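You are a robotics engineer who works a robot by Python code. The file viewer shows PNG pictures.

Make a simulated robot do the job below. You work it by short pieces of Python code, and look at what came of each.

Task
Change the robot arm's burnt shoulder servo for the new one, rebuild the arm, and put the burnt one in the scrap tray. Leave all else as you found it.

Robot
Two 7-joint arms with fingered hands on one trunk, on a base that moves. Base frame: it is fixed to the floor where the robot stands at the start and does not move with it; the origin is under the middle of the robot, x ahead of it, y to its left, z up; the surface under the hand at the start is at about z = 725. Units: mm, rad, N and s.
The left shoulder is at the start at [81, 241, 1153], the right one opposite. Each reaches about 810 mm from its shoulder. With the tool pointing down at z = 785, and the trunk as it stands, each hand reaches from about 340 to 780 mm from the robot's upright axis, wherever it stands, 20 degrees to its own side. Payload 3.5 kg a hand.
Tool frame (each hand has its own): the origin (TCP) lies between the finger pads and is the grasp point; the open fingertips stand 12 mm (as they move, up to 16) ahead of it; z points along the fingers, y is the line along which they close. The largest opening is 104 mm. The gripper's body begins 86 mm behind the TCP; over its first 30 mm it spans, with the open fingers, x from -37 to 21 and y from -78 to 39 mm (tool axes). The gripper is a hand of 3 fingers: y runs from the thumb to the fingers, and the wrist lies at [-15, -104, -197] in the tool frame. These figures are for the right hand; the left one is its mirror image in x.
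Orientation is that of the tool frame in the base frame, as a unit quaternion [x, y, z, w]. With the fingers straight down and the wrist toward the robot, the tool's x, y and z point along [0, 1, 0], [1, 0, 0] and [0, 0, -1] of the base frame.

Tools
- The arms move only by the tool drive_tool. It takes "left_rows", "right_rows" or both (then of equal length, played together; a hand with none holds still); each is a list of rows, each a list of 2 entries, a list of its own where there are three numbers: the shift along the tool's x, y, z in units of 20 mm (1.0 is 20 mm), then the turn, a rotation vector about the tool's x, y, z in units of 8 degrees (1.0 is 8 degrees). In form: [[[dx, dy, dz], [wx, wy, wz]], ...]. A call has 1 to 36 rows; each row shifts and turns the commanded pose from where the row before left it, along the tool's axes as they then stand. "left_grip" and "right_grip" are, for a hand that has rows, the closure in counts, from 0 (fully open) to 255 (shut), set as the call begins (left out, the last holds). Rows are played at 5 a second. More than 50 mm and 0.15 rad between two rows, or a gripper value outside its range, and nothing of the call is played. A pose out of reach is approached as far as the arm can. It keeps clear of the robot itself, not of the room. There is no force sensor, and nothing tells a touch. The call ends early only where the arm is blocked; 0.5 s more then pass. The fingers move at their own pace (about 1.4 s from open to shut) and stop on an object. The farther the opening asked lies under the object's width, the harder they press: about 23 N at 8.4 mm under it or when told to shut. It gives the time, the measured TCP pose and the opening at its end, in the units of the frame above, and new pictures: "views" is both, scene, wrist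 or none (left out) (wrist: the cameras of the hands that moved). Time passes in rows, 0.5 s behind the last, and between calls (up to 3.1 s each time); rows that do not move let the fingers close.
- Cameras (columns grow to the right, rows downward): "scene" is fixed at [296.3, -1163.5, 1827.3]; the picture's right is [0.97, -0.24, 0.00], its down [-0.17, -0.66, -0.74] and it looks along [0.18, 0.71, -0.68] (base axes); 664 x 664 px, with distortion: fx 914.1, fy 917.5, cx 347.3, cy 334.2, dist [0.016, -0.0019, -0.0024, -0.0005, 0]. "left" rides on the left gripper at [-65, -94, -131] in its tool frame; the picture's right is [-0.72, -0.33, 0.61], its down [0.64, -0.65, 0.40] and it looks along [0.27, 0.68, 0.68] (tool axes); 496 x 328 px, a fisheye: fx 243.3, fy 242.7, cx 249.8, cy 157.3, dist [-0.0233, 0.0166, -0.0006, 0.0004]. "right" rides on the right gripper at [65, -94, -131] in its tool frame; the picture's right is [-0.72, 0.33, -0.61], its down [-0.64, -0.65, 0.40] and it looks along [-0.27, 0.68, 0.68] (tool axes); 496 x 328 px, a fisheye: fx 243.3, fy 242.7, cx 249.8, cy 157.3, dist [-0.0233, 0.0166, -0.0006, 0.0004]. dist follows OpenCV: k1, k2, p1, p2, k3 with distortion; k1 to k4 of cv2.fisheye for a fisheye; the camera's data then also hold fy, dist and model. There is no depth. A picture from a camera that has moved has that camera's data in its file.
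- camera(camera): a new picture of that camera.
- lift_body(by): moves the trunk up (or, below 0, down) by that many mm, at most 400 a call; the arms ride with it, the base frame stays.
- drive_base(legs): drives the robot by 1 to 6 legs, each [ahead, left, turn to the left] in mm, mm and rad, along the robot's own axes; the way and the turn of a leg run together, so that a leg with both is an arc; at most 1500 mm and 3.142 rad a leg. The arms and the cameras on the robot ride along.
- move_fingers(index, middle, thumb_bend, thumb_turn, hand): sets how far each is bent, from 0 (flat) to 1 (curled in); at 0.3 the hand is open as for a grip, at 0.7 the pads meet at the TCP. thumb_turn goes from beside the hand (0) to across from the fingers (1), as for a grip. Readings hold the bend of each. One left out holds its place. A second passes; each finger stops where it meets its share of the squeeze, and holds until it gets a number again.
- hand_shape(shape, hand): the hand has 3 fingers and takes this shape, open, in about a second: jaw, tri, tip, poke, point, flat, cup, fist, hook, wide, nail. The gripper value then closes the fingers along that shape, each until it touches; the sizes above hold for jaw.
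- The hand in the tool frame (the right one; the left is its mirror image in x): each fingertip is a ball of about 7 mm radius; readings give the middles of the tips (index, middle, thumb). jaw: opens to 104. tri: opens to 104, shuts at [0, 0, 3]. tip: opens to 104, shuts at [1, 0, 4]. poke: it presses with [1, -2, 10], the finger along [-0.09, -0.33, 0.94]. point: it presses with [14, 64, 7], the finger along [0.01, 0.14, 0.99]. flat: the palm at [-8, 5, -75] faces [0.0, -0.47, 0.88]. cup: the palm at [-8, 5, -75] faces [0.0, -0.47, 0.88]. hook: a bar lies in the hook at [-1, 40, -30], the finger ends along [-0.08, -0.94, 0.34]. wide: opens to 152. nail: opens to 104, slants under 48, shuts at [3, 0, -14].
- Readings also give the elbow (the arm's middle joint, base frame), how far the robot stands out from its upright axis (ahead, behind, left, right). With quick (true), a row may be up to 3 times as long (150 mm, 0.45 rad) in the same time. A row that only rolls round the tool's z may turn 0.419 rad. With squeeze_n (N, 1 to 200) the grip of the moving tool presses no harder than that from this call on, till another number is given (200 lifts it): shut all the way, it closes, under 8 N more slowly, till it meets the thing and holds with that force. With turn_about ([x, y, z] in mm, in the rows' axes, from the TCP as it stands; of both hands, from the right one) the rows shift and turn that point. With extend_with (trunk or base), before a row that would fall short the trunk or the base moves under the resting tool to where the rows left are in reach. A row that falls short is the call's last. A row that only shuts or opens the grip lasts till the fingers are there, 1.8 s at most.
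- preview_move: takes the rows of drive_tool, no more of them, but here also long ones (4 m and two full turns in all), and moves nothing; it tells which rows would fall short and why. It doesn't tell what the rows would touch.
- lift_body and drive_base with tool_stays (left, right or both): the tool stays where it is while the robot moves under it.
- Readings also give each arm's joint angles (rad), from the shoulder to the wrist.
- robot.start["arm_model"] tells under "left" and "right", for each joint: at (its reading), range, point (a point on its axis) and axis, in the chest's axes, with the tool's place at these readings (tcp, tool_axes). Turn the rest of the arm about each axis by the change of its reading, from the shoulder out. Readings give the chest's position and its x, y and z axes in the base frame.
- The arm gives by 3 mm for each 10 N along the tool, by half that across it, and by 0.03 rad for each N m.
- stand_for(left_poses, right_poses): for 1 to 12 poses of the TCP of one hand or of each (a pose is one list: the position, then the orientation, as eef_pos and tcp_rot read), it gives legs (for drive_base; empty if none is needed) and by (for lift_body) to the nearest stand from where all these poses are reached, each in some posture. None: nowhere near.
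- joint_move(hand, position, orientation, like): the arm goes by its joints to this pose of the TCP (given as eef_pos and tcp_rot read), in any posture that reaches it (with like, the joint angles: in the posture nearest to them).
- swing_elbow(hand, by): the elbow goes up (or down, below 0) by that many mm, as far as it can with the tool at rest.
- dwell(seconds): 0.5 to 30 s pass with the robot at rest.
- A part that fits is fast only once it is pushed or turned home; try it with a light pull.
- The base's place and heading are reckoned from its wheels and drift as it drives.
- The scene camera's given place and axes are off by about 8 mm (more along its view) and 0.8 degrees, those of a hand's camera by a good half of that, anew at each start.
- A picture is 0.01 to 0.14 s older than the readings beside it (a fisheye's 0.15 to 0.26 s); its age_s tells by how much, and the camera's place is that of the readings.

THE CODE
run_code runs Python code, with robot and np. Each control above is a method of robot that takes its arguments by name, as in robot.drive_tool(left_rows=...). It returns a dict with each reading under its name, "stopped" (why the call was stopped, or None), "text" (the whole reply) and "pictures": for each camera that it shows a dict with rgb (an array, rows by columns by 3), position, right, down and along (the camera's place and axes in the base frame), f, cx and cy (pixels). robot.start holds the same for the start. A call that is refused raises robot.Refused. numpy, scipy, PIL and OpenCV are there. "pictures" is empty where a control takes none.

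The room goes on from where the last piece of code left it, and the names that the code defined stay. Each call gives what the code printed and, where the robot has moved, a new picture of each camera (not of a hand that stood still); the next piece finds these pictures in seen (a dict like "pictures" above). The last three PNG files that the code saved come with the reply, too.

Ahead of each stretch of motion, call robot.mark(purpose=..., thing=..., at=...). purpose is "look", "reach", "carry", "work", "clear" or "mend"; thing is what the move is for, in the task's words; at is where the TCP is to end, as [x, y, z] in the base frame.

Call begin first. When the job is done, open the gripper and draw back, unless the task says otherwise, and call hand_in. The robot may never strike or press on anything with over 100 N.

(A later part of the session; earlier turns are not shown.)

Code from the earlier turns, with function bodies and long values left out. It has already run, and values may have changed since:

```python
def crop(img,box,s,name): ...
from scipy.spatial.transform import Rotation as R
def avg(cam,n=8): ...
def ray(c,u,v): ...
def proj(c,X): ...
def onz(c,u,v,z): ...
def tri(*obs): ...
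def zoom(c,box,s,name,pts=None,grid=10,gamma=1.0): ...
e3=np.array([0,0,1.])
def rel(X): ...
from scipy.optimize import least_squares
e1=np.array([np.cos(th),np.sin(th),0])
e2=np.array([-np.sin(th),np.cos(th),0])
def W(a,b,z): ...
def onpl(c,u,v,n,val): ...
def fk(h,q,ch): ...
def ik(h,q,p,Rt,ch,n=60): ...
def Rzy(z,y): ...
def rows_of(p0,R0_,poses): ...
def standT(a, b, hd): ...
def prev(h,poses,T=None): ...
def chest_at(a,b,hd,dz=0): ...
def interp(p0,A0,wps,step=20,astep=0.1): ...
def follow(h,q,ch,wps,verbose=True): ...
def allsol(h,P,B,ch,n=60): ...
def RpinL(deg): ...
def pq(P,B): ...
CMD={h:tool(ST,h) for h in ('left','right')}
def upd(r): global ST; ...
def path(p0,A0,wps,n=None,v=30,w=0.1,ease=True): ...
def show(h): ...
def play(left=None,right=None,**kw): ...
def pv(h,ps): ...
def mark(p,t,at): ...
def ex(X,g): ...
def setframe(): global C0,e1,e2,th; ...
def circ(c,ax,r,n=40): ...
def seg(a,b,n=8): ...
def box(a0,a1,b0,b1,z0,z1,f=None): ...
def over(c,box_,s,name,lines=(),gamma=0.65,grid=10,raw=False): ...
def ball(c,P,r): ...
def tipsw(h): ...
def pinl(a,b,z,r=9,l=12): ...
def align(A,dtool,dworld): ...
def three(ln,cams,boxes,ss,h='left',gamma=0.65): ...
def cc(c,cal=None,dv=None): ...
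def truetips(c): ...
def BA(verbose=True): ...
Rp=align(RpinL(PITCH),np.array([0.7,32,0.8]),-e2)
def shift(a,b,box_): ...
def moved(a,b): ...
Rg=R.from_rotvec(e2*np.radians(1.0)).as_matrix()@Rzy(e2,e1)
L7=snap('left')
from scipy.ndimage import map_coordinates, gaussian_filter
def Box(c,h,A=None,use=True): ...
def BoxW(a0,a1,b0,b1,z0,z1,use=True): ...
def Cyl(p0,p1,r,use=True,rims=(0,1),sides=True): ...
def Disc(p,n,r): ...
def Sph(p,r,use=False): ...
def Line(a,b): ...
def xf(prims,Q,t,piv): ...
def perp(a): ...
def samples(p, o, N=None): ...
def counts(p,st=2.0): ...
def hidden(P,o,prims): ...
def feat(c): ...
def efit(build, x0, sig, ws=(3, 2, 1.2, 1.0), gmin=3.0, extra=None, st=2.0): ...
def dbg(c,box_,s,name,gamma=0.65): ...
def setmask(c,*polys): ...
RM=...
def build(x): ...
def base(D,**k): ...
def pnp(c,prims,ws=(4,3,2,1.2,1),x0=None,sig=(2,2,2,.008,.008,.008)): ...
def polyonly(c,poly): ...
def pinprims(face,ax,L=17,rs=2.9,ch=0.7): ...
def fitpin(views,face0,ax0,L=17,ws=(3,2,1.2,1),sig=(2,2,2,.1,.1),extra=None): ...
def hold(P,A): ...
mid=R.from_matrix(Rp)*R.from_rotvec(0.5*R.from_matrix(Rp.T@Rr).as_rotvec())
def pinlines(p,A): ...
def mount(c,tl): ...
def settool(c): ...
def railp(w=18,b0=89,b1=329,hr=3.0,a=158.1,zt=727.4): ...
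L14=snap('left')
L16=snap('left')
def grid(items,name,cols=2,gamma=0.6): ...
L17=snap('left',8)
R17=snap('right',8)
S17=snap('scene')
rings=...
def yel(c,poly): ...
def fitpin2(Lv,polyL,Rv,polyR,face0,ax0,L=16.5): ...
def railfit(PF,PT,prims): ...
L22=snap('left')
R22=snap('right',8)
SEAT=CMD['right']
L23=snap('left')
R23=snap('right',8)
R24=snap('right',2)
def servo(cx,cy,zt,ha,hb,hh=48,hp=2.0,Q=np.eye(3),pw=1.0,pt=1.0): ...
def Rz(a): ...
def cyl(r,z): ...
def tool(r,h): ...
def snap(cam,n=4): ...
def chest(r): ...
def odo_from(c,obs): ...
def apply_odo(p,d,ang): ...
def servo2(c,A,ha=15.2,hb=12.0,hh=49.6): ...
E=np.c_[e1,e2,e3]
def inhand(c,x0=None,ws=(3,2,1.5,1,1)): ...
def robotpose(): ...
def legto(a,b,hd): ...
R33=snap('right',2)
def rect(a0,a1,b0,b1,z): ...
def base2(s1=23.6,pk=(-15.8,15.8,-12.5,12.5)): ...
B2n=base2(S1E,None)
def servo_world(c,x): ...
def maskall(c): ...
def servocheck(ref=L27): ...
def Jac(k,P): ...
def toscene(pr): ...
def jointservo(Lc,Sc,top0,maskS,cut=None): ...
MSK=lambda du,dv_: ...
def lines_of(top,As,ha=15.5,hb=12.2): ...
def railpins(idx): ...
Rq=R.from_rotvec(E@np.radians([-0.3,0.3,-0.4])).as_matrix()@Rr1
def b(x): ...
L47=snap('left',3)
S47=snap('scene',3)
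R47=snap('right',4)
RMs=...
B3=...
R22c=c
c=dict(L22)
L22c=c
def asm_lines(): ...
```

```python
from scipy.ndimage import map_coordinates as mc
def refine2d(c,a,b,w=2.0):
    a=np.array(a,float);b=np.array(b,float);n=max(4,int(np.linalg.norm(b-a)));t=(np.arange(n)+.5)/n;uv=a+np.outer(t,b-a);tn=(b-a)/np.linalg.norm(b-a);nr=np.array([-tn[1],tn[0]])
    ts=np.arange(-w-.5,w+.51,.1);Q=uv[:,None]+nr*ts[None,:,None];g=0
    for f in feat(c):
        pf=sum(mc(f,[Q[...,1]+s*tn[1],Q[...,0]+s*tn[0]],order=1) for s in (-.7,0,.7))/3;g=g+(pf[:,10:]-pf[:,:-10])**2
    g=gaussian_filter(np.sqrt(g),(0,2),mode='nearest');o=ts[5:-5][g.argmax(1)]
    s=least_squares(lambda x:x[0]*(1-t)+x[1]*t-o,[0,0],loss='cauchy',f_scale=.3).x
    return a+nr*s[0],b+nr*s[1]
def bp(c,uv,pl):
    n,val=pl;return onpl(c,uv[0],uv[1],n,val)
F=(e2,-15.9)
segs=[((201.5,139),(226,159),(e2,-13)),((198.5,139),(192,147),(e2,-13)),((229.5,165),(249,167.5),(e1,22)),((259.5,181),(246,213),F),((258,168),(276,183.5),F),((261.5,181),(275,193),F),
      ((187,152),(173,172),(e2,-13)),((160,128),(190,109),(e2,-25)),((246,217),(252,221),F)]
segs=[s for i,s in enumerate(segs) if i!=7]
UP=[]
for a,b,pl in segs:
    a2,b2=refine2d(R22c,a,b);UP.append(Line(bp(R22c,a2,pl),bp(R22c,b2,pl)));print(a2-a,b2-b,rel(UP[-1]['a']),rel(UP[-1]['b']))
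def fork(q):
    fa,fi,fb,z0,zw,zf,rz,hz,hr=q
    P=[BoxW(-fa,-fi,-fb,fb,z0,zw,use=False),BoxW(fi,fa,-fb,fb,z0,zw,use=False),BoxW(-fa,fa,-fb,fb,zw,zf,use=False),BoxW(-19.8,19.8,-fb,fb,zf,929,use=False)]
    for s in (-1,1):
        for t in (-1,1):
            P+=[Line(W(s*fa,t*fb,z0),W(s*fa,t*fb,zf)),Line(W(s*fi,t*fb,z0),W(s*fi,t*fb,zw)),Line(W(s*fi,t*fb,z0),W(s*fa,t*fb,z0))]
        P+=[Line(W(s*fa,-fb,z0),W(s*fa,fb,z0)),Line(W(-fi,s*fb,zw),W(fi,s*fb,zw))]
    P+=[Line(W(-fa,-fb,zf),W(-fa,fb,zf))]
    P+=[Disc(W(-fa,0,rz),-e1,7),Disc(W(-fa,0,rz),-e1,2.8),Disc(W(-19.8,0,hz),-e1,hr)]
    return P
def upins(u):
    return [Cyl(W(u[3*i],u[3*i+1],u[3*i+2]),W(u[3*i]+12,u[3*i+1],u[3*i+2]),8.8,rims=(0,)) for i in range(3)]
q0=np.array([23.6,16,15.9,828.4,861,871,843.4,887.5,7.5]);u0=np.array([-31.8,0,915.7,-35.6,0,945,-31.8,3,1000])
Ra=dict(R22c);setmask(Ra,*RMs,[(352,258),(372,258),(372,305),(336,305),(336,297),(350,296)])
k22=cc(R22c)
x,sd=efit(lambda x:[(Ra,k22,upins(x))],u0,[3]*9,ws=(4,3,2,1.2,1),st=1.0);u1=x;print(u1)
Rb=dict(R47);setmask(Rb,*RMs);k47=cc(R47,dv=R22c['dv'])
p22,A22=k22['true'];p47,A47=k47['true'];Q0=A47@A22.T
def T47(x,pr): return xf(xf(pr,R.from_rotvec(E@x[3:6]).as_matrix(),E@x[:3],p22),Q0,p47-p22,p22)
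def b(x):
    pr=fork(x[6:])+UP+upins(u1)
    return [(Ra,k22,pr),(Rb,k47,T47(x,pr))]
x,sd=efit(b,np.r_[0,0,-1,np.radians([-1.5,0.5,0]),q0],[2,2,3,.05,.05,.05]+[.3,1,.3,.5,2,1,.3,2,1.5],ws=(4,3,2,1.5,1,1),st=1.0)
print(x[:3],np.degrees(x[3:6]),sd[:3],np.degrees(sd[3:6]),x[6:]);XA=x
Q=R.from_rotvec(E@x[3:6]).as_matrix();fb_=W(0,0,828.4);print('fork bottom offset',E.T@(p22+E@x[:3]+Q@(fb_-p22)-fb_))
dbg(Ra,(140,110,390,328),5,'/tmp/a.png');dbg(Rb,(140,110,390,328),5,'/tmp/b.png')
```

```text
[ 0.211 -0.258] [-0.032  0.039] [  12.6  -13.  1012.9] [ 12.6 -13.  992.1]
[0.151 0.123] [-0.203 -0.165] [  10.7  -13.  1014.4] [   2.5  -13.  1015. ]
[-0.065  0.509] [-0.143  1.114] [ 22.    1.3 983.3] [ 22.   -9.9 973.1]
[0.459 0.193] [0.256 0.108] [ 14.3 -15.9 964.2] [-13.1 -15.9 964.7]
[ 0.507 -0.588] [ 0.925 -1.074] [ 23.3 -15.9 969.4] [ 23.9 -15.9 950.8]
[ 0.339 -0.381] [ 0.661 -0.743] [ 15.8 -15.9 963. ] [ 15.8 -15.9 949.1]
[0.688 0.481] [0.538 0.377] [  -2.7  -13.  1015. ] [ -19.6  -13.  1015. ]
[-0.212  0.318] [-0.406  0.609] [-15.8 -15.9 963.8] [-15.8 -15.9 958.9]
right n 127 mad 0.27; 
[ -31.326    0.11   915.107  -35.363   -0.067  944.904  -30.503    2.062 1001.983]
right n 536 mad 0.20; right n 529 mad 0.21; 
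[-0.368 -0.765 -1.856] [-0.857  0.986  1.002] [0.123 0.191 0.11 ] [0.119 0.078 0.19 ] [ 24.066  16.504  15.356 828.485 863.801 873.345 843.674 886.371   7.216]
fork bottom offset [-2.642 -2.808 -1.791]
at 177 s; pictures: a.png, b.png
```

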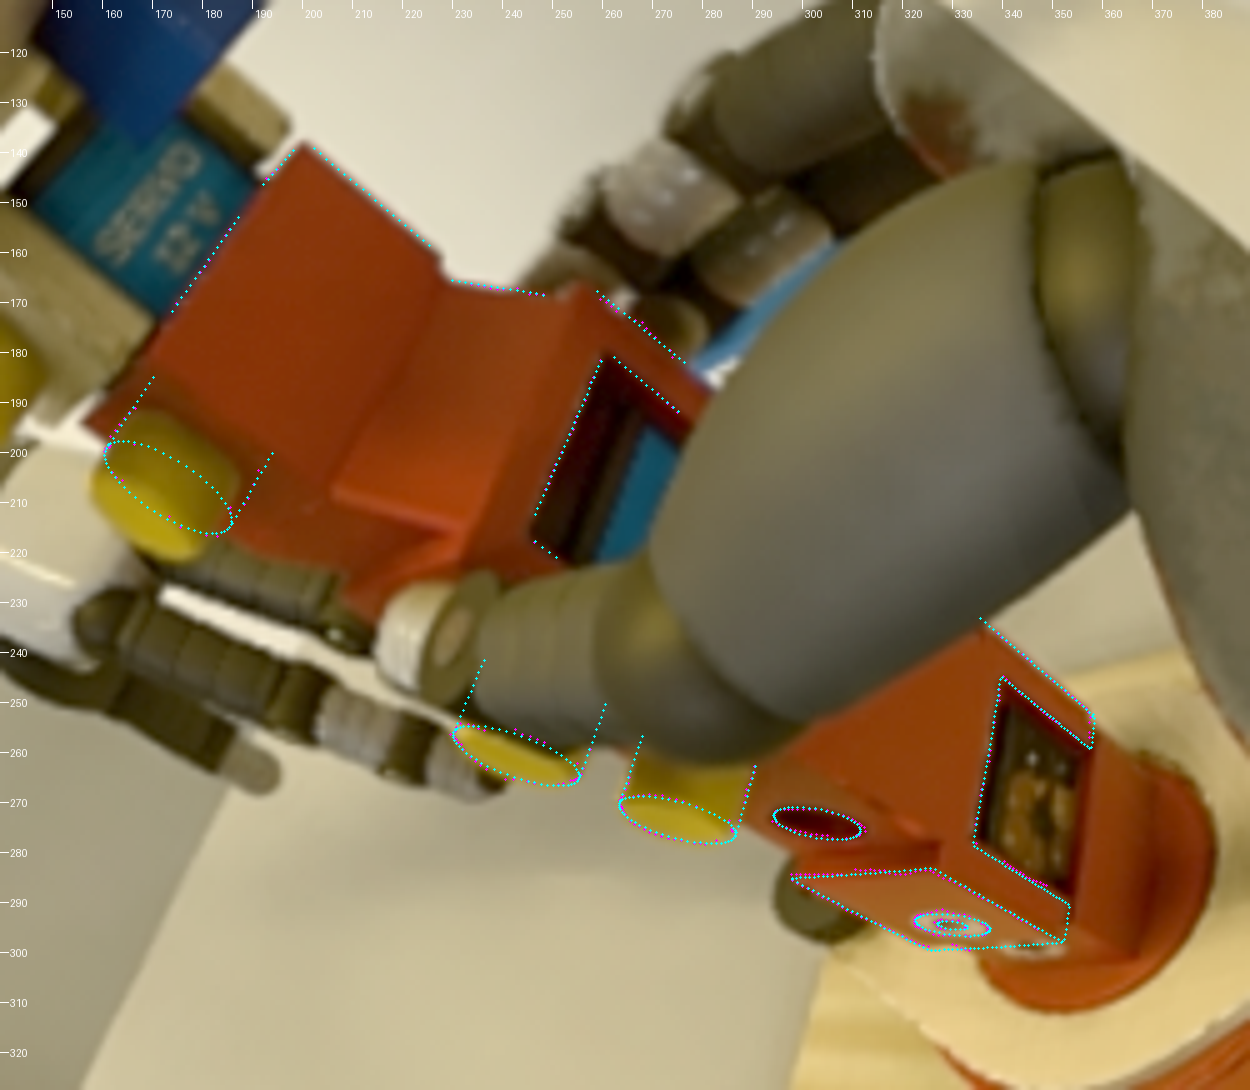

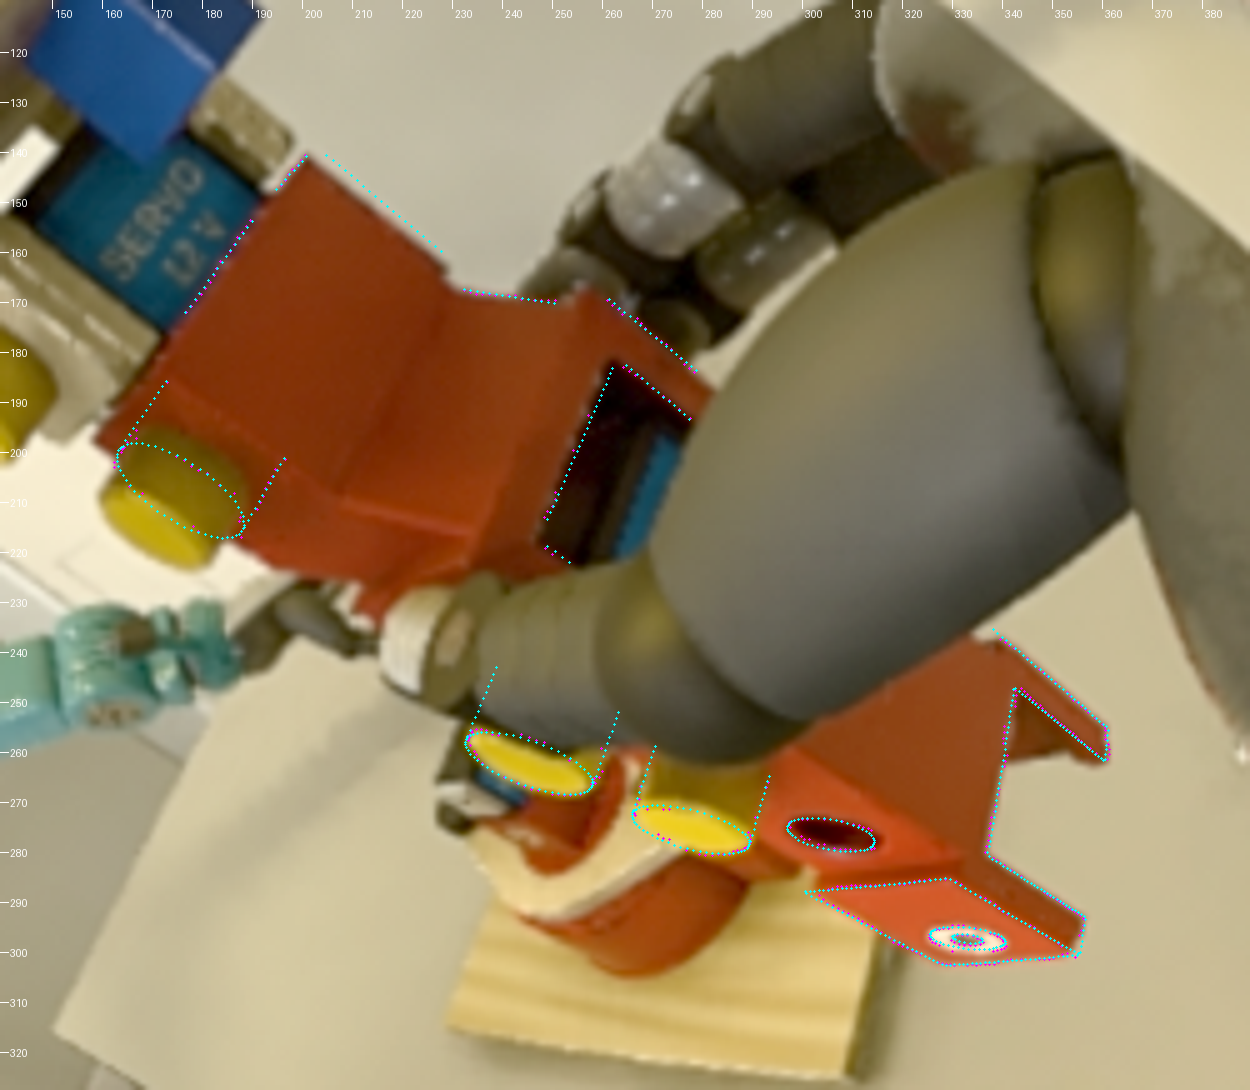

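```python
qF=XA[6:].copy()
def link(q=None): return fork(qF if q is None else q)+upins(u1)[:1]
def b(x): return [(Rb,k47,T47(x,link()))]
x,sd=efit(b,XA[:6],[2,2,3,.03,.03,.03],ws=(3,2,1.5,1,1),st=1.0)
print(x[:3],np.degrees(x[3:6]),sd[:3],np.degrees(sd[3:6]))
Q=R.from_rotvec(E@x[3:6]).as_matrix();print('fork bottom offset',E.T@(p22+E@x[:3]+Q@(fb_-p22)-fb_))
for c in (L14,L16,L17,L7): print(rel(c['tool'][0]))
grid([(L14,(0,0,496,328),1.6,[]),(L17,(0,0,496,328),1.6,[]),(R17,(0,0,496,328),1.6,[]),(S17,(200,150,450,420),2,[])],'/tmp/a.png')
```

```text
right n 387 mad 0.20; 
[ 1.012 -0.903 -2.453] [-0.778  1.669  0.737] [0.316 0.694 0.506] [0.25  0.109 0.187]
fork bottom offset [-2.835 -2.755 -2.321]
[-30.3   1.4 815.5]
[-45.6   2.  816.8]
[-58.3   1.1 818.3]
[-45.2  -0.6 845.5]
at 177 s; pictures: t.png, a.png
```

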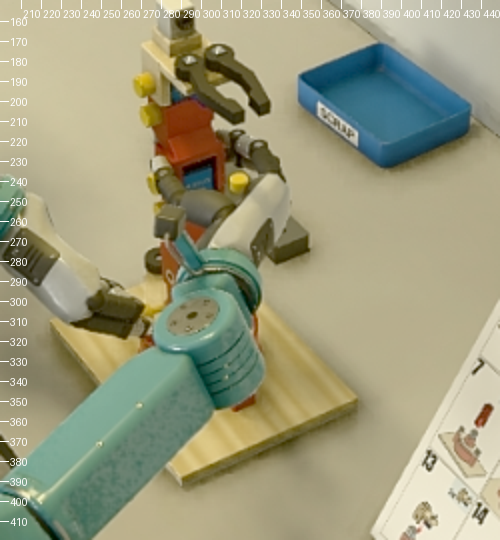

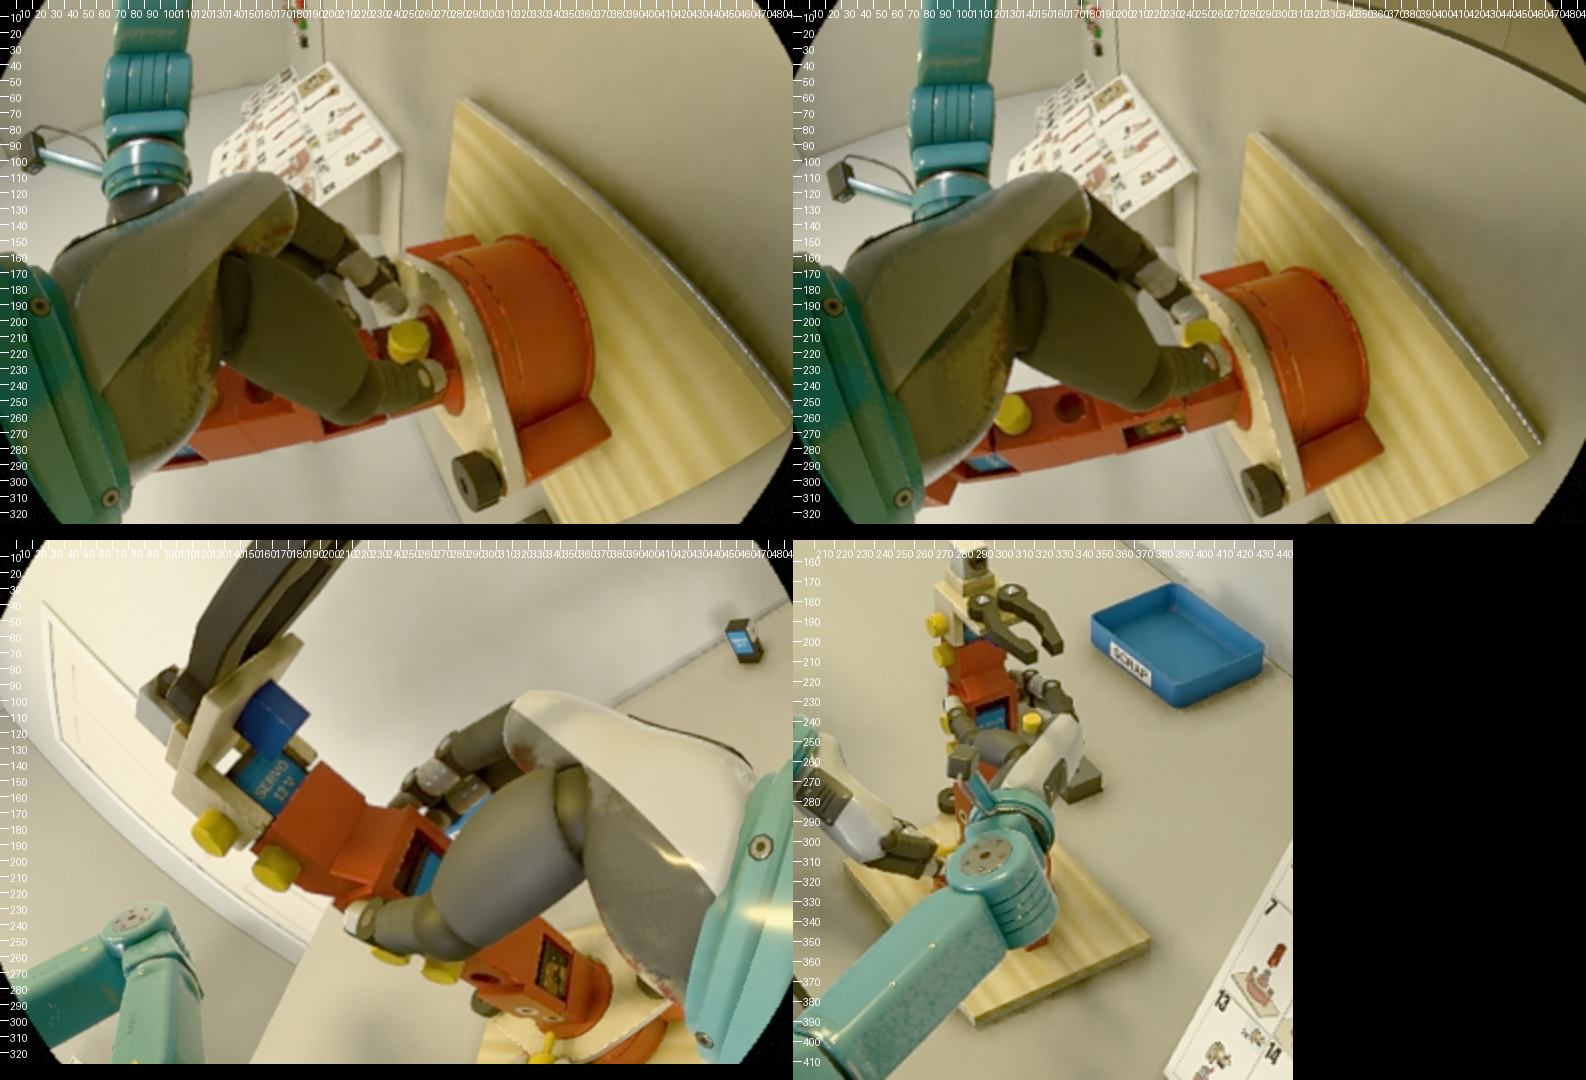

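```python
x,sd=efit(lambda x:[(Ra,k22,[Cyl(W(*x),W(x[0]+12,x[1],x[2]),8.8,rims=(0,1)),BoxW(x[0]+12,12,-13,13,985,1014,use=False)])],[-35,0,1001],[3,3,3],ws=(4,3,2,1.2,1),st=1.0);print(x)
P5=[Cyl(W(*x),W(x[0]+12,x[1],x[2]),8.8,rims=(0,1)),BoxW(x[0]+12,12,-13,13,985,1014,use=False)]
UPP=UP+P5+upins(u1)[1:2]
for pr,nm in ((UPP,'upper'),(UPP+link(),'all')):
    x,sd=efit(lambda x:[(Rb,k47,T47(x,pr))],[-1,0,-1.5,0,0,0],[2,2,3,.03,.03,.03],ws=(4,3,2,1.5,1,1),st=1.0)
    Q=R.from_rotvec(E@x[3:6]).as_matrix();print(nm,x[:3],np.degrees(x[3:6]),sd[:3],np.degrees(sd[3:6]),'fork bottom offset',E.T@(p22+E@x[:3]+Q@(fb_-p22)-fb_))
dbg(Rb,(140,110,390,328),4,'/tmp/b.png')
def vcam(c,p,A):
    k=dict(cc(c,dv=np.zeros(6)));p0,A0=c['tool'];Q=A@A0.T
    k['position']=p+Q@(k['position']-p0)
    for n in ('right','down','along'): k[n]=Q@k[n]
    return k
for tg in ((-80,0,820),(-95,0,825),(-110,0,830),(-95,-10,830)):
    k=vcam(L47,W(*tg),Rp);print(tg,proj(k,np.array([W(-19.8,0,814),W(-19,0,843),W(-19,-10,853),W(-23.6,-16,866),W(-23.6,0,880),W(20,16,866)])).round().tolist())
```

```text
right n 61 mad 0.24; 
[ -35.726    1.21  1001.898]
right n 227 mad 0.24; 
upper [-0.026 -0.128 -1.988] [-2.084  0.03   0.226] [0.137 0.177 0.136] [0.349 0.197 0.319] fork bottom offset [-0.091 -4.943 -1.939]
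right n 527 mad 0.28; 
all [-0.521  0.466 -2.035] [-1.462  0.855  0.769] [0.105 0.179 0.105] [0.095 0.057 0.184] fork bottom offset [-2.483 -2.954 -1.965]
(-80, 0, 820) [[257.0, 245.0], [226.0, 254.0], [213.0, 248.0], [197.0, 243.0], [185.0, 262.0], [211.0, 289.0]]
(-95, 0, 825) [[261.0, 251.0], [232.0, 259.0], [219.0, 253.0], [204.0, 249.0], [194.0, 267.0], [217.0, 292.0]]
(-110, 0, 830) [[264.0, 256.0], [237.0, 264.0], [225.0, 258.0], [211.0, 255.0], [201.0, 272.0], [223.0, 295.0]]
(-95, -10, 830) [[269.0, 258.0], [240.0, 267.0], [227.0, 261.0], [212.0, 257.0], [201.0, 275.0], [224.0, 299.0]]
at 177 s; pictures: b.png
```

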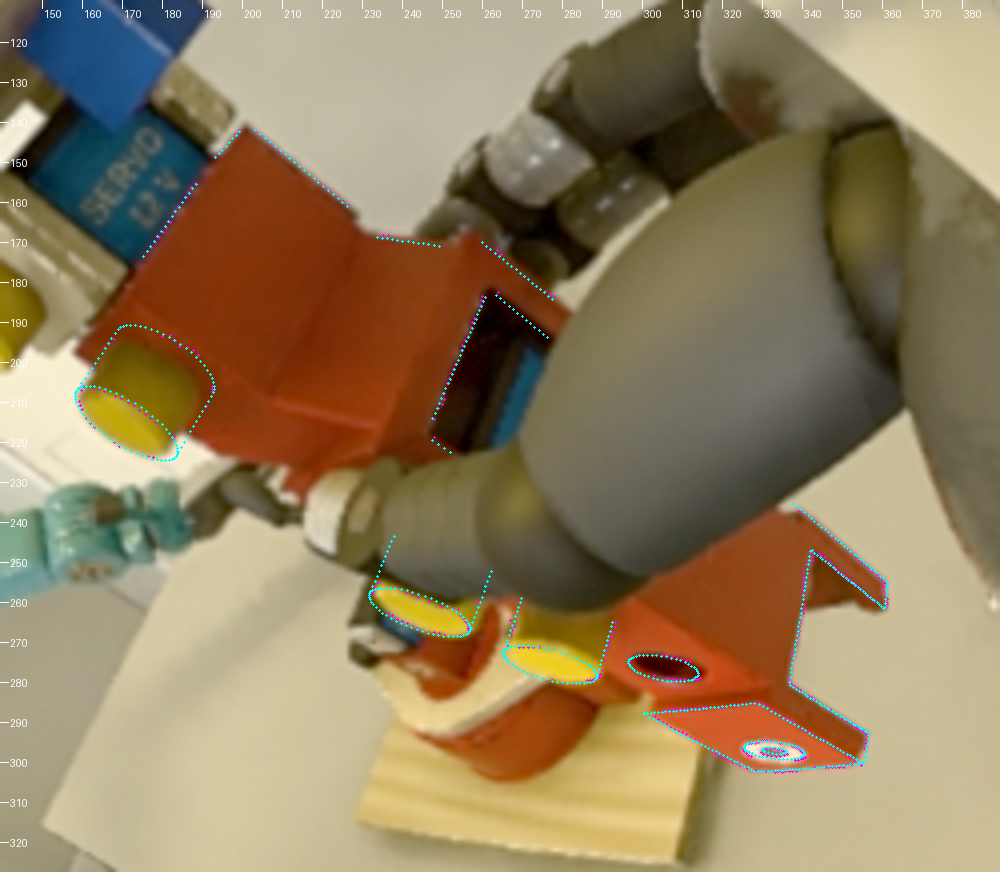

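```python
Rg2=R.from_rotvec(E@np.radians([1.2,-1.0,-0.7])).as_matrix()@Rg
HOV=W(3.0,-3.5,1002)
pl,Al=CMD['left'];pr_,Ar=CMD['right']
psL=path(pl,Al,[(pl+20*e3,Rq),(pl+50*e3-20*e1,Rq),(W(-25,150,862),mid.as_matrix()),(W(-92,40,842),Rp),(W(-100,-4,828),Rp)],n=35)
psR=[(pr_,Ar)]*12+path(pr_,Ar,[(W(-8,-55,1015),Rg2),(HOV,Rg2)],n=23)
print(robot.preview_move(left_rows=rows_of(*CMD['left'],psL),right_rows=rows_of(*CMD['right'],psR))['text'])
for (p,A),(p2,_) in list(zip(psL,psR))[::2]: print(rel(p),(E.T@A)[:,2],rel(p2))
rw=rows_of(*CMD['left'],psL);print(max(np.linalg.norm(x[0]) for x in rw)*20,max(np.linalg.norm(x[1]) for x in rw)*8)
```

```text
every row is in reach
left fingertips at the last pose, as now bent (base frame): [[419.0, -21.0, 825.0], [377.0, -16.0, 873.0], [411.0, 6.0, 827.0]]
right fingertips at the last pose, as now bent (base frame): [[533.0, 38.0, 1005.0], [534.0, 38.0, 988.0], [479.0, 19.0, 999.0]]
[160.5 230.1 773.3] [-0.004 -0.654 -0.757] [ -61.8 -267.7 1013.5]
[158.8 230.1 795. ] [-0.004 -0.654 -0.757] [ -61.8 -267.7 1013.5]
[136.2 229.5 819.8] [-0.004 -0.653 -0.757] [ -61.8 -267.7 1013.5]
[109.1 224.  832.4] [ 0.007 -0.629 -0.777] [ -61.8 -267.7 1013.5]
[ 79.5 214.7 842.9] [ 0.035 -0.573 -0.819] [ -61.8 -267.7 1013.5]
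[ 50.2 202.5 851. ] [ 0.085 -0.495 -0.865] [ -61.8 -267.7 1013.5]
[ 22.6 188.  856.7] [ 0.156 -0.406 -0.901] [ -60.8 -264.  1013.6]
[ -1.5 172.  860.4] [ 0.237 -0.32  -0.917] [ -56.2 -247.4 1013.9]
[-20.5 155.2 861.9] [ 0.315 -0.247 -0.916] [ -48.8 -220.5 1014.3]
[-34.2 138.9 861.7] [ 0.385 -0.183 -0.905] [ -41.5 -192.4 1014.6]
[-46.5 124.3 860.3] [ 0.472 -0.118 -0.874] [ -34.3 -164.5 1014.8]
[-57.8 109.8 857.8] [ 0.566 -0.067 -0.822] [ -27.4 -136.6 1014.9]
[-68.4  93.6 854.2] [ 0.65  -0.037 -0.759] [ -20.7 -108.9 1015. ]
[-78.7  73.9 849.6] [ 0.711 -0.026 -0.703] [ -14.1  -81.2 1015. ]
[-87.9  51.7 844.5] [ 0.739 -0.025 -0.673] [  -7.7  -53.7 1015. ]
[-94.6  29.8 839.2] [ 0.743 -0.025 -0.669] [  -2.   -27.9 1010.1]
[-98.3   7.3 831.8] [ 0.743 -0.025 -0.669] [   1.5  -11.  1004.4]
[-100.   -4.  828.] [ 0.743 -0.025 -0.669] [   3.    -3.5 1002. ]
18.88934834785055 6.443474157579044
at 177 s; pictures: scene
```

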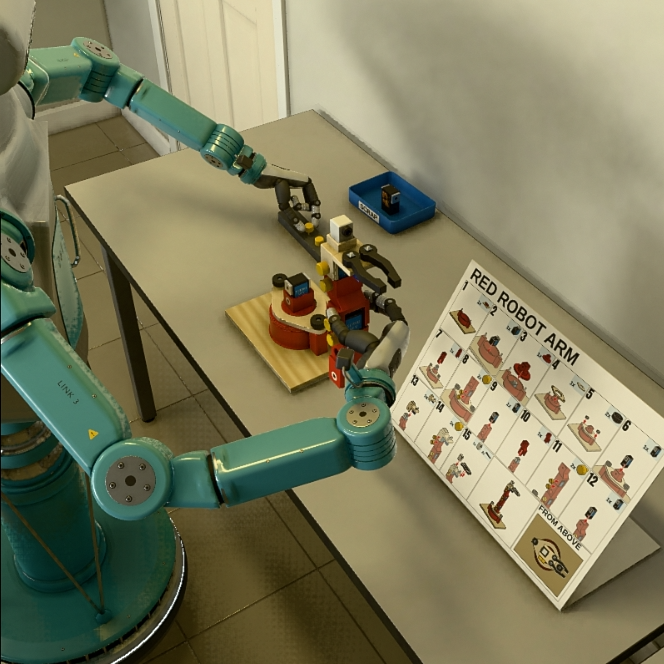

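```python
mark('carry','upper arm',HOV)
r=play(left=psL+[psL[-1]],right=psR+[psR[-1]])
r=upd(robot.dwell(seconds=0.5))
L48=snap('left',4);R48=snap('right',4);S48=snap('scene',4)
grid([(L48,(150,170,330,328),4.5,[]),(R48,(260,200,420,328),5,[]),(S48,(250,220,350,330),7,[])],'/tmp/a.png')
```

```text
t 184.7 stopped None chest [58.4, -1.8, 1156.3]
left rel [-100.1   -3.5  828.5] meas-cmd [-0.1  0.5  0.5] rot [-0.06  0.39  0.23] w 14.4 tips [[-0.2, 14.4, 3.6], [9.1, -2.4, -56.8], [-0.6, -14.8, 3.2]] q [1.168, 0.379, -1.782, 2.215, -0.106, -1.429, 0.405] elb [-90. 343. 990.]
right rel [  3.2  -2.8 999.8] meas-cmd [ 0.2  0.7 -2.2] rot [-0.26  0.07  0.23] w 38.8 tips [[5.3, 26.6, 4.5], [-11.5, 27.0, 3.6], [-0.3, -29.6, 3.2]] q [0.742, 0.428, -0.675, 1.667, 1.868, -0.62, 0.485] elb [-370. -272.  927.]
at 185 s; pictures: scene, right, left, t.png, a.png
```

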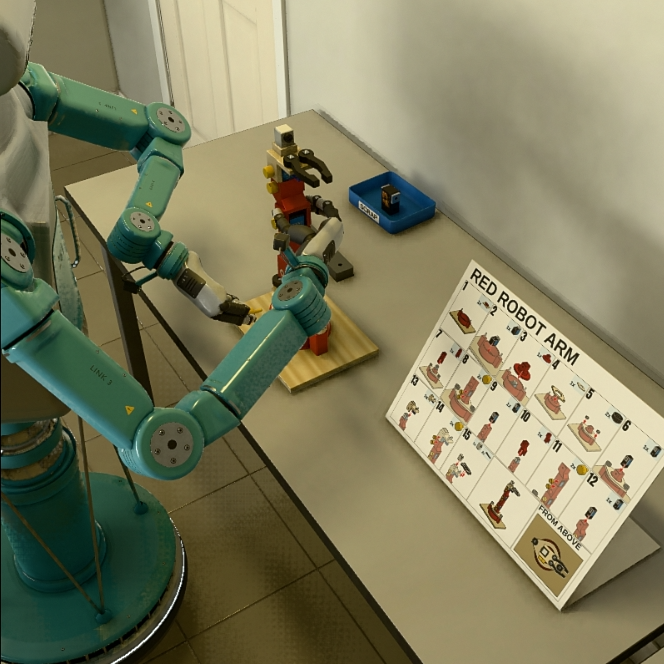

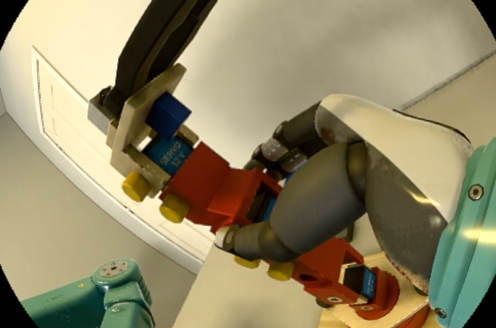

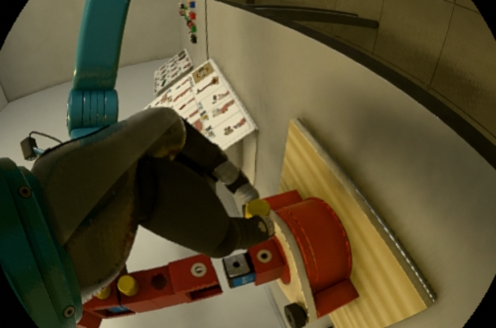

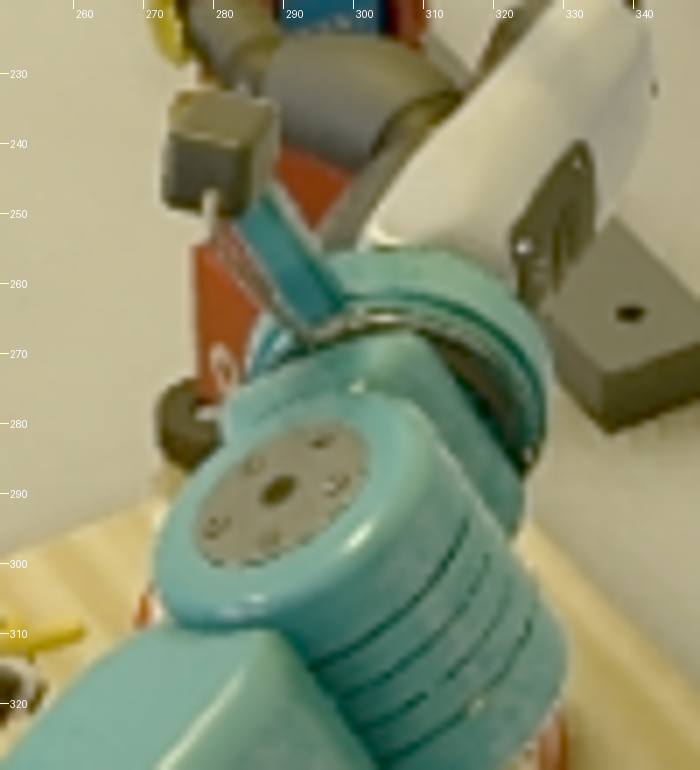

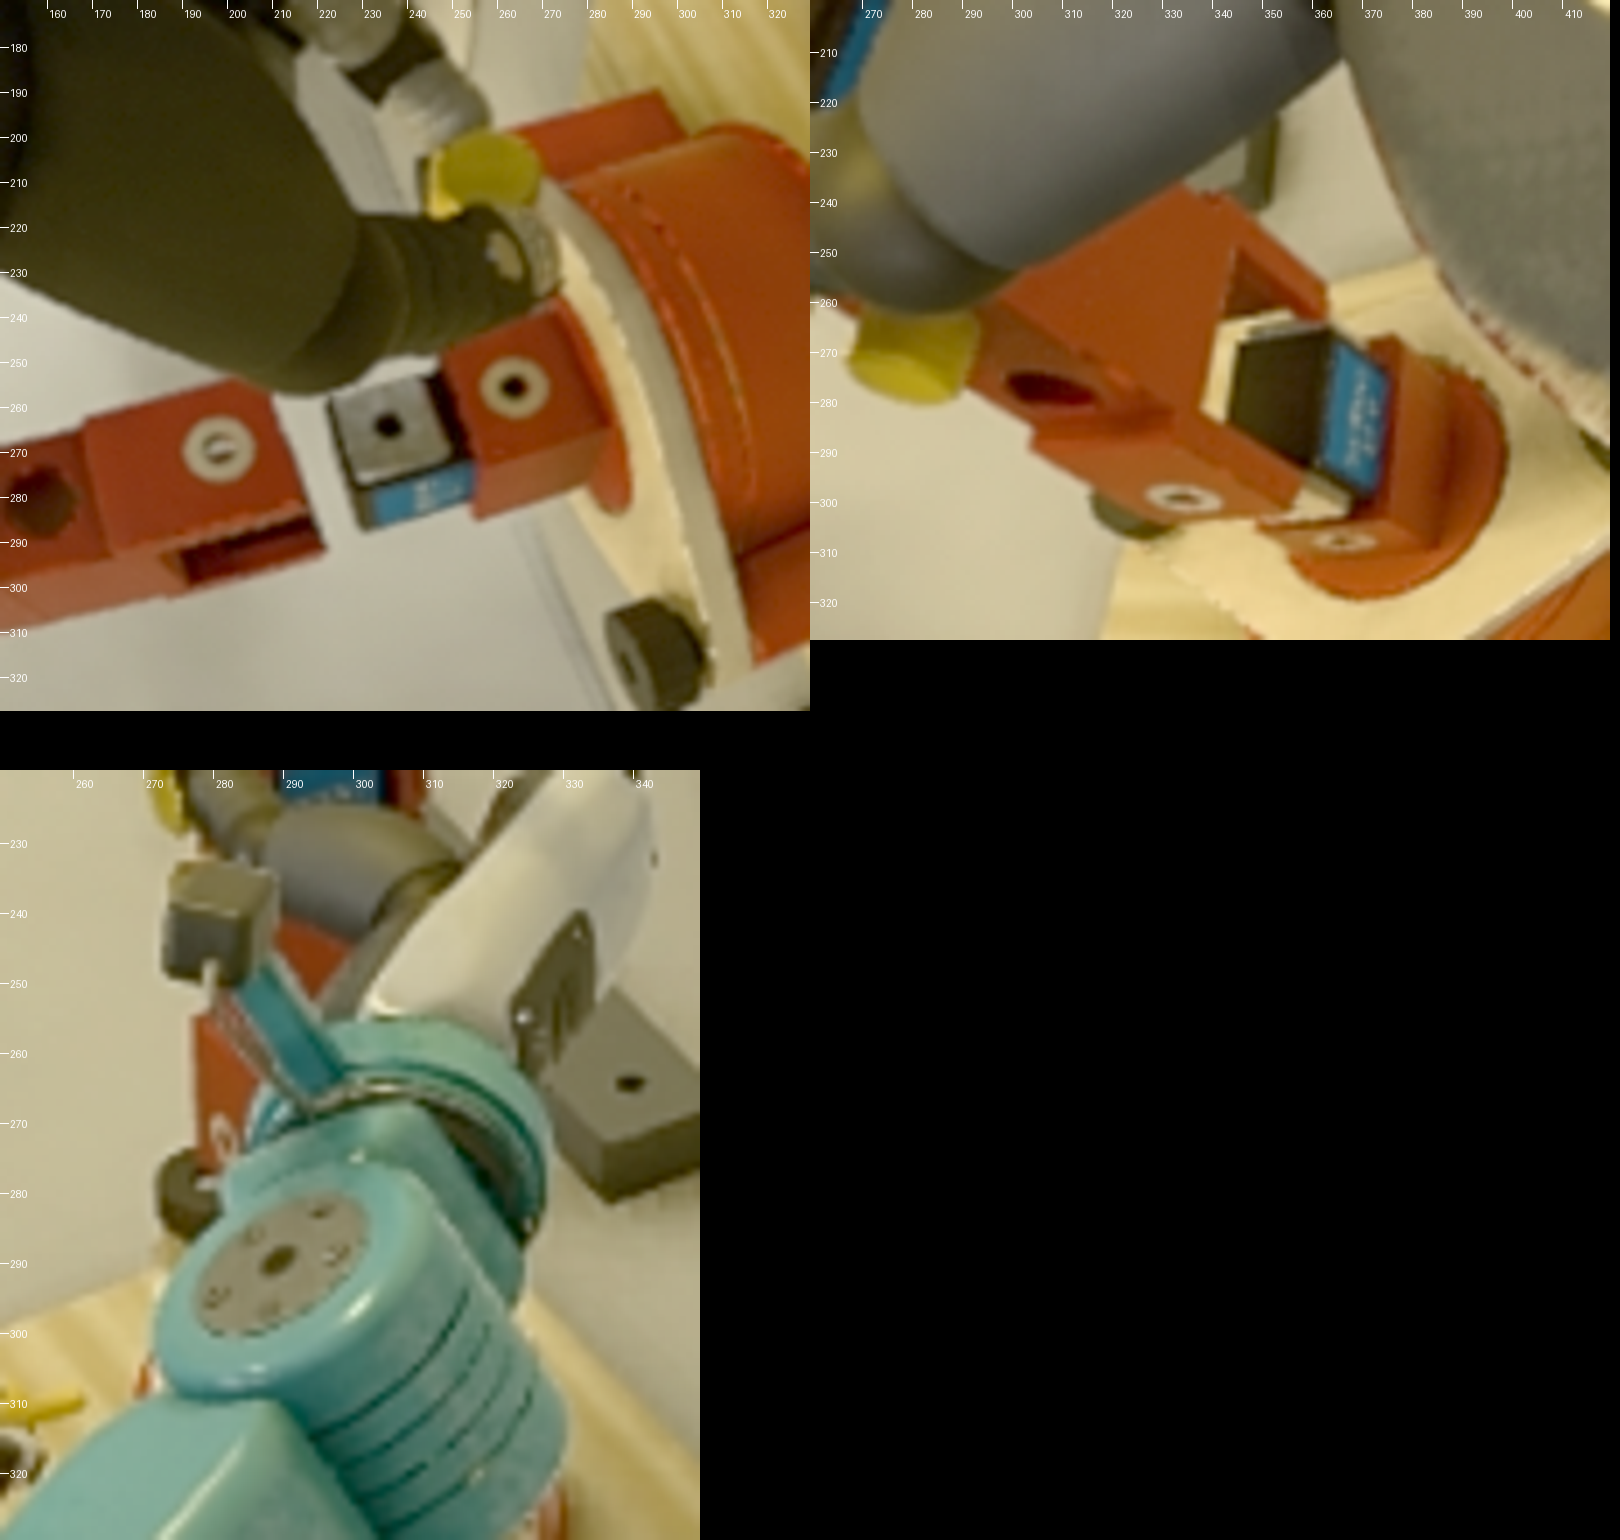

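```python
LMp=[(0,100),(180,100),(245,160),(262,195),(274,205),(276,235),(250,251),(232,252),(222,260),(205,260),(140,228),(110,290),(60,328),(0,328)]
FB=W(0,0,828.4)
def linkat(x): return xf(link(),R.from_rotvec(E@x[3:6]).as_matrix(),E@x[:3],FB)
def servoat(x):
    A=R.from_rotvec(E@x[3:6]).as_matrix()@E;top=W(0,0,853.2)+E@x[:3]
    return servo2(top,A,ha=15.3,hb=12.1)+[Disc(top+A@[-18.7,0,-9.8],-A[:,0],2.9)]
def jointlink(Lc,Rc,l0,s0=np.zeros(6),dl=None,dr=None,ws=(4,3,2,1.5,1,1),ssig=1.0):
    a=dict(Lc);setmask(a,LMp);b_=dict(Rc);setmask(b_,*RMs)
    def b(x):
        pr=B2n+linkat(x[12:18])+servoat(x[18:24]);return [(a,cc(a,dv=x[:6]),pr),(b_,cc(b_,dv=x[6:12]),pr)]
    x0=np.r_[np.r_[-2,0,0.5,0,0,0] if dl is None else dl,np.zeros(6) if dr is None else dr,l0,s0]
    x,sd=efit(b,x0,[2,2,2,.01,.01,.01]*2+[3,3,3,.04,.04,.04]+[ssig*v for v in (1,1,.5,.03,.03,.03)],ws=ws,st=1.2)
    a['dv']=x[:6];b_['dv']=x[6:12]
    print('L true',rel(cc(a)['true'][0]),'cmd',rel(CMD['left'][0]),'R true',rel(cc(b_)['true'][0]),'cmd',rel(CMD['right'][0]))
    print('link',x[12:15],np.degrees(x[15:18]),'sd',sd[12:15],np.degrees(sd[15:18]));print('servo',x[18:21],np.degrees(x[21:]),'sd',sd[18:21],np.degrees(sd[21:]))
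    return a,b_,x
a,b_,X48=jointlink(L48,R48,[-2,-1,35,0,0,0],dr=R22c['dv']+np.r_[E@[-1.5,1.5,0],0,0,0],ws=(5,4,3,2,1.5,1,1))
dbg(a,(110,170,330,328),6,'/tmp/a.png');dbg(b_,(260,200,420,328),8,'/tmp/b.png')
```

```text
left n 860 mad 0.26; right n 714 mad 0.28; 
L true [-102.    -3.9  828.1] cmd [-100.   -4.  828.] R true [  2.1   1.  998.3] cmd [   3.    -3.5 1002. ]
link [-4.334 -0.868 35.201] [-0.938  1.998 -1.407] sd [0.195 0.146 0.13 ] [0.144 0.178 0.214]
servo [ 0.478 -0.342  1.579] [ 1.069  3.76  -0.906] sd [0.191 0.146 0.143] [0.447 0.446 0.336]
at 185 s; pictures: a.png, b.png
```

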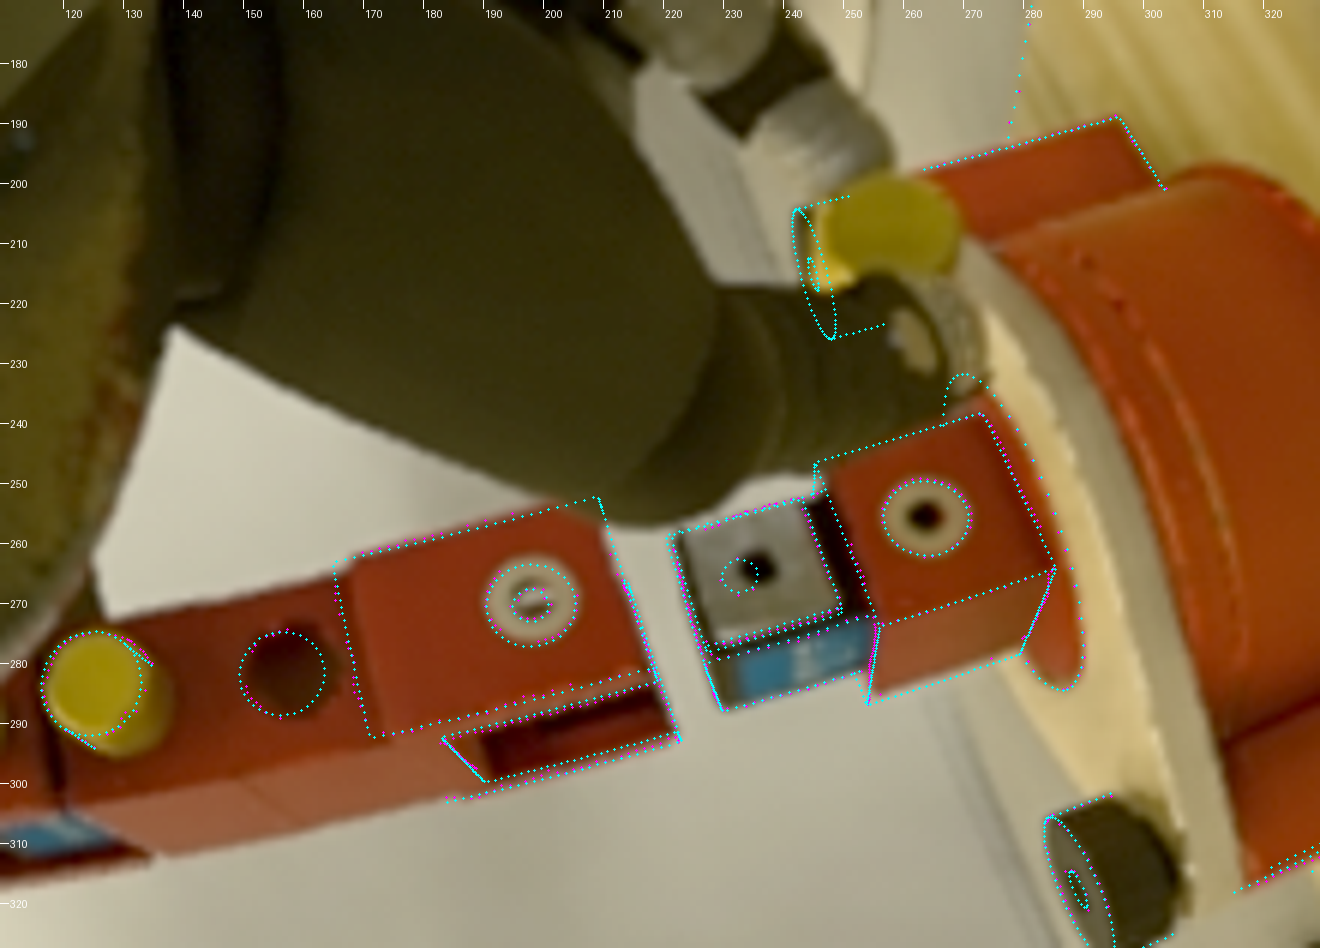

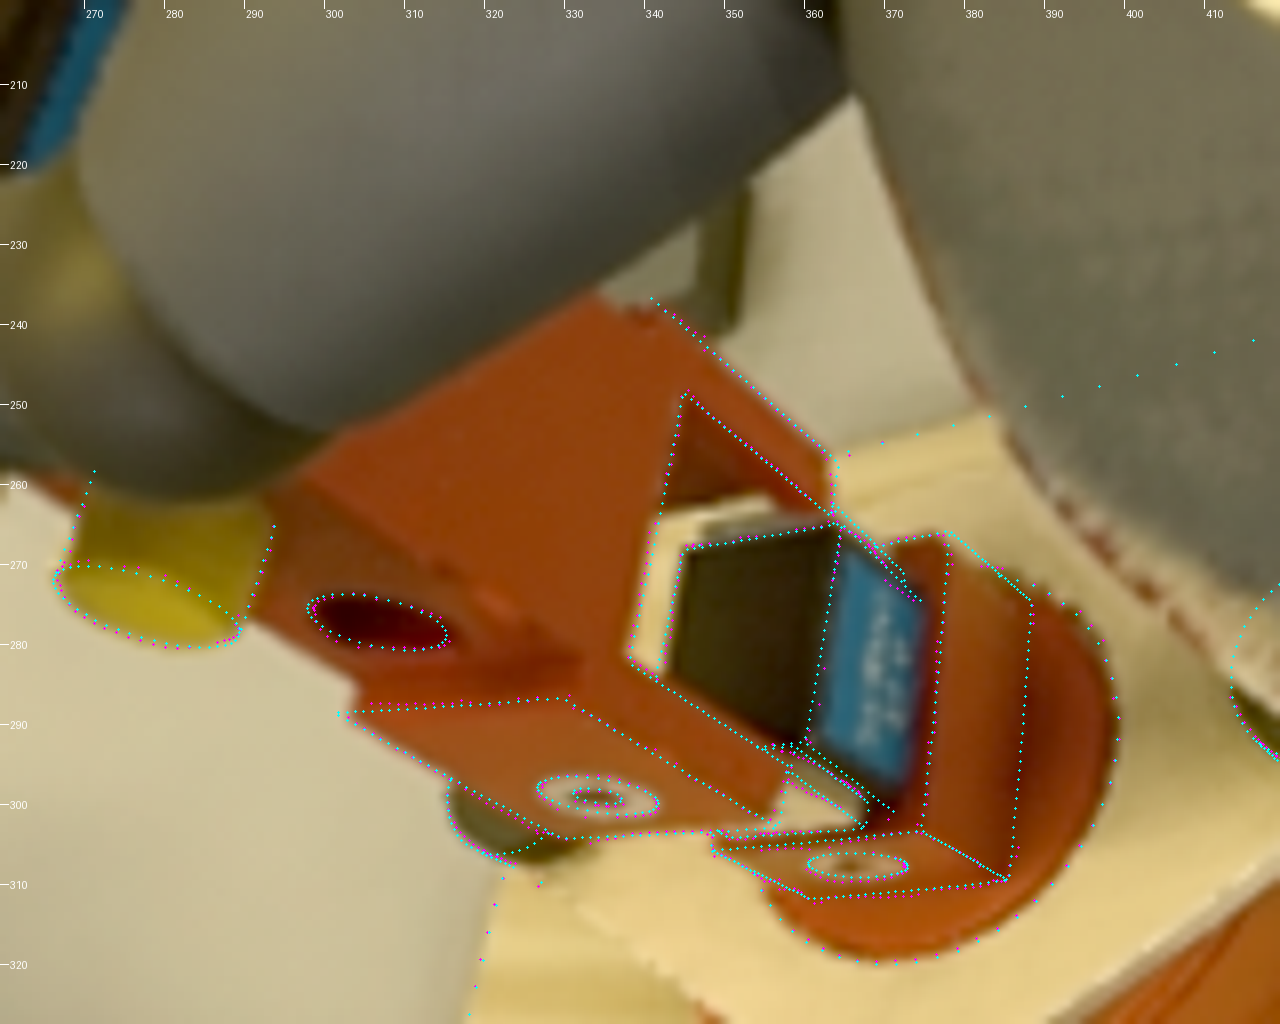

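```python
def fork2(q):
    fa,fi,fb,zw,zf,rz=q[:6];z0=828.4
    P=[BoxW(-fa,-fi,-fb,fb,z0,zw,use=False),BoxW(fi,fa,-fb,fb,z0,zw,use=False),BoxW(-fa,fa,-fb,fb,zw,zf,use=False),BoxW(-16,16,-fb,fb,zf,929,use=False)]
    for s in (-1,1):
        for t in (-1,1):
            P+=[Line(W(s*fa,t*fb,z0),W(s*fa,t*fb,zf)),Line(W(s*fi,t*fb,z0),W(s*fi,t*fb,zw)),Line(W(s*fi,t*fb,z0),W(s*fa,t*fb,z0))]
        P+=[Line(W(s*fa,-fb,z0),W(s*fa,fb,z0)),Line(W(-fi,s*fb,zw),W(fi,s*fb,zw))]
    P+=[Line(W(-fa,-fb,zf),W(-fa,fb,zf)),Disc(W(-fa,0,rz),-e1,7),Disc(W(-fa,0,rz),-e1,2.8)]
    P+=[Disc(W(q[6],0,q[7]),-e1,q[8]),Cyl(W(q[9],0,q[10]),W(q[9]+12,0,q[10]),8.8,rims=(0,))]
    return P
def servo3(x,d):
    A=R.from_rotvec(E@x[3:6]).as_matrix()@E;top=W(0,0,855)+E@x[:3];ha,hb,pt,pb,pz,ph=d
    P=[Box(top-A[:,2]*24.5,[ha,hb,24.5],A)]
    for sg in (-1,1): P.append(Box(top+A@[sg*(ha+pt/2),0,-pz],[pt/2,pb,ph],A))
    return P+[Disc(top+A@[-ha-pt,0,-pz],-A[:,0],2.9)]
def linkat(x,q): return xf(fork2(q),R.from_rotvec(E@x[3:6]).as_matrix(),E@x[:3],FB)
a=dict(L48);setmask(a,LMp);b_=dict(R48);setmask(b_,*RMs)
def b(x):
    pr=B2n+linkat(x[12:18],x[24:35])+servo3(x[18:24],x[35:41]);return [(a,cc(a,dv=x[:6]),pr),(b_,cc(b_,dv=x[6:12]),pr)]
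x0=np.r_[X48[:18],np.zeros(6),23.8,16.3,15.6,863,871,843.6,-17,885,7.2,-31.3,914,15.3,12.1,3.4,10.3,12,11]
x,sd=efit(b,x0,[2,2,2,.01,.01,.01]*2+[3,3,3,.04,.04,.04]+[1,1,1,.02,.02,.02]+[.5,1,.5,2,2,.5,3,3,1,1.5,2]+[.5,.5,.5,1,1,1],ws=(4,3,2,1.5,1,1),st=1.2)
a['dv']=x[:6];b_['dv']=x[6:12]
print('L true',rel(cc(a)['true'][0]),'R true',rel(cc(b_)['true'][0]))
print('link',x[12:15],np.degrees(x[15:18]));print('servo',x[18:21],np.degrees(x[21:24]));print(x[24:35],x[35:]);X48=x;qF2=x[24:35];dS=x[35:]
dbg(a,(110,170,330,328),6,'/tmp/a.png');dbg(b_,(260,200,420,328),8,'/tmp/b.png')
```

```text
left n 1008 mad 0.19; right n 689 mad 0.24; 
L true [-101.7   -4.   828.4] R true [  0.6   1.1 998.1]
link [-5.322 -1.223 35.588] [-1.794  1.975 -1.495]
servo [-0.403 -0.301 -0.288] [ 1.587  2.53  -0.799]
[ 23.841  15.067  15.603 863.362 870.447 842.9   -19.201 883.883   7.842 -30.96  913.59 ] [15.687 12.053  2.664 10.447 11.402 11.456]
at 185 s; pictures: a.png, b.png
```

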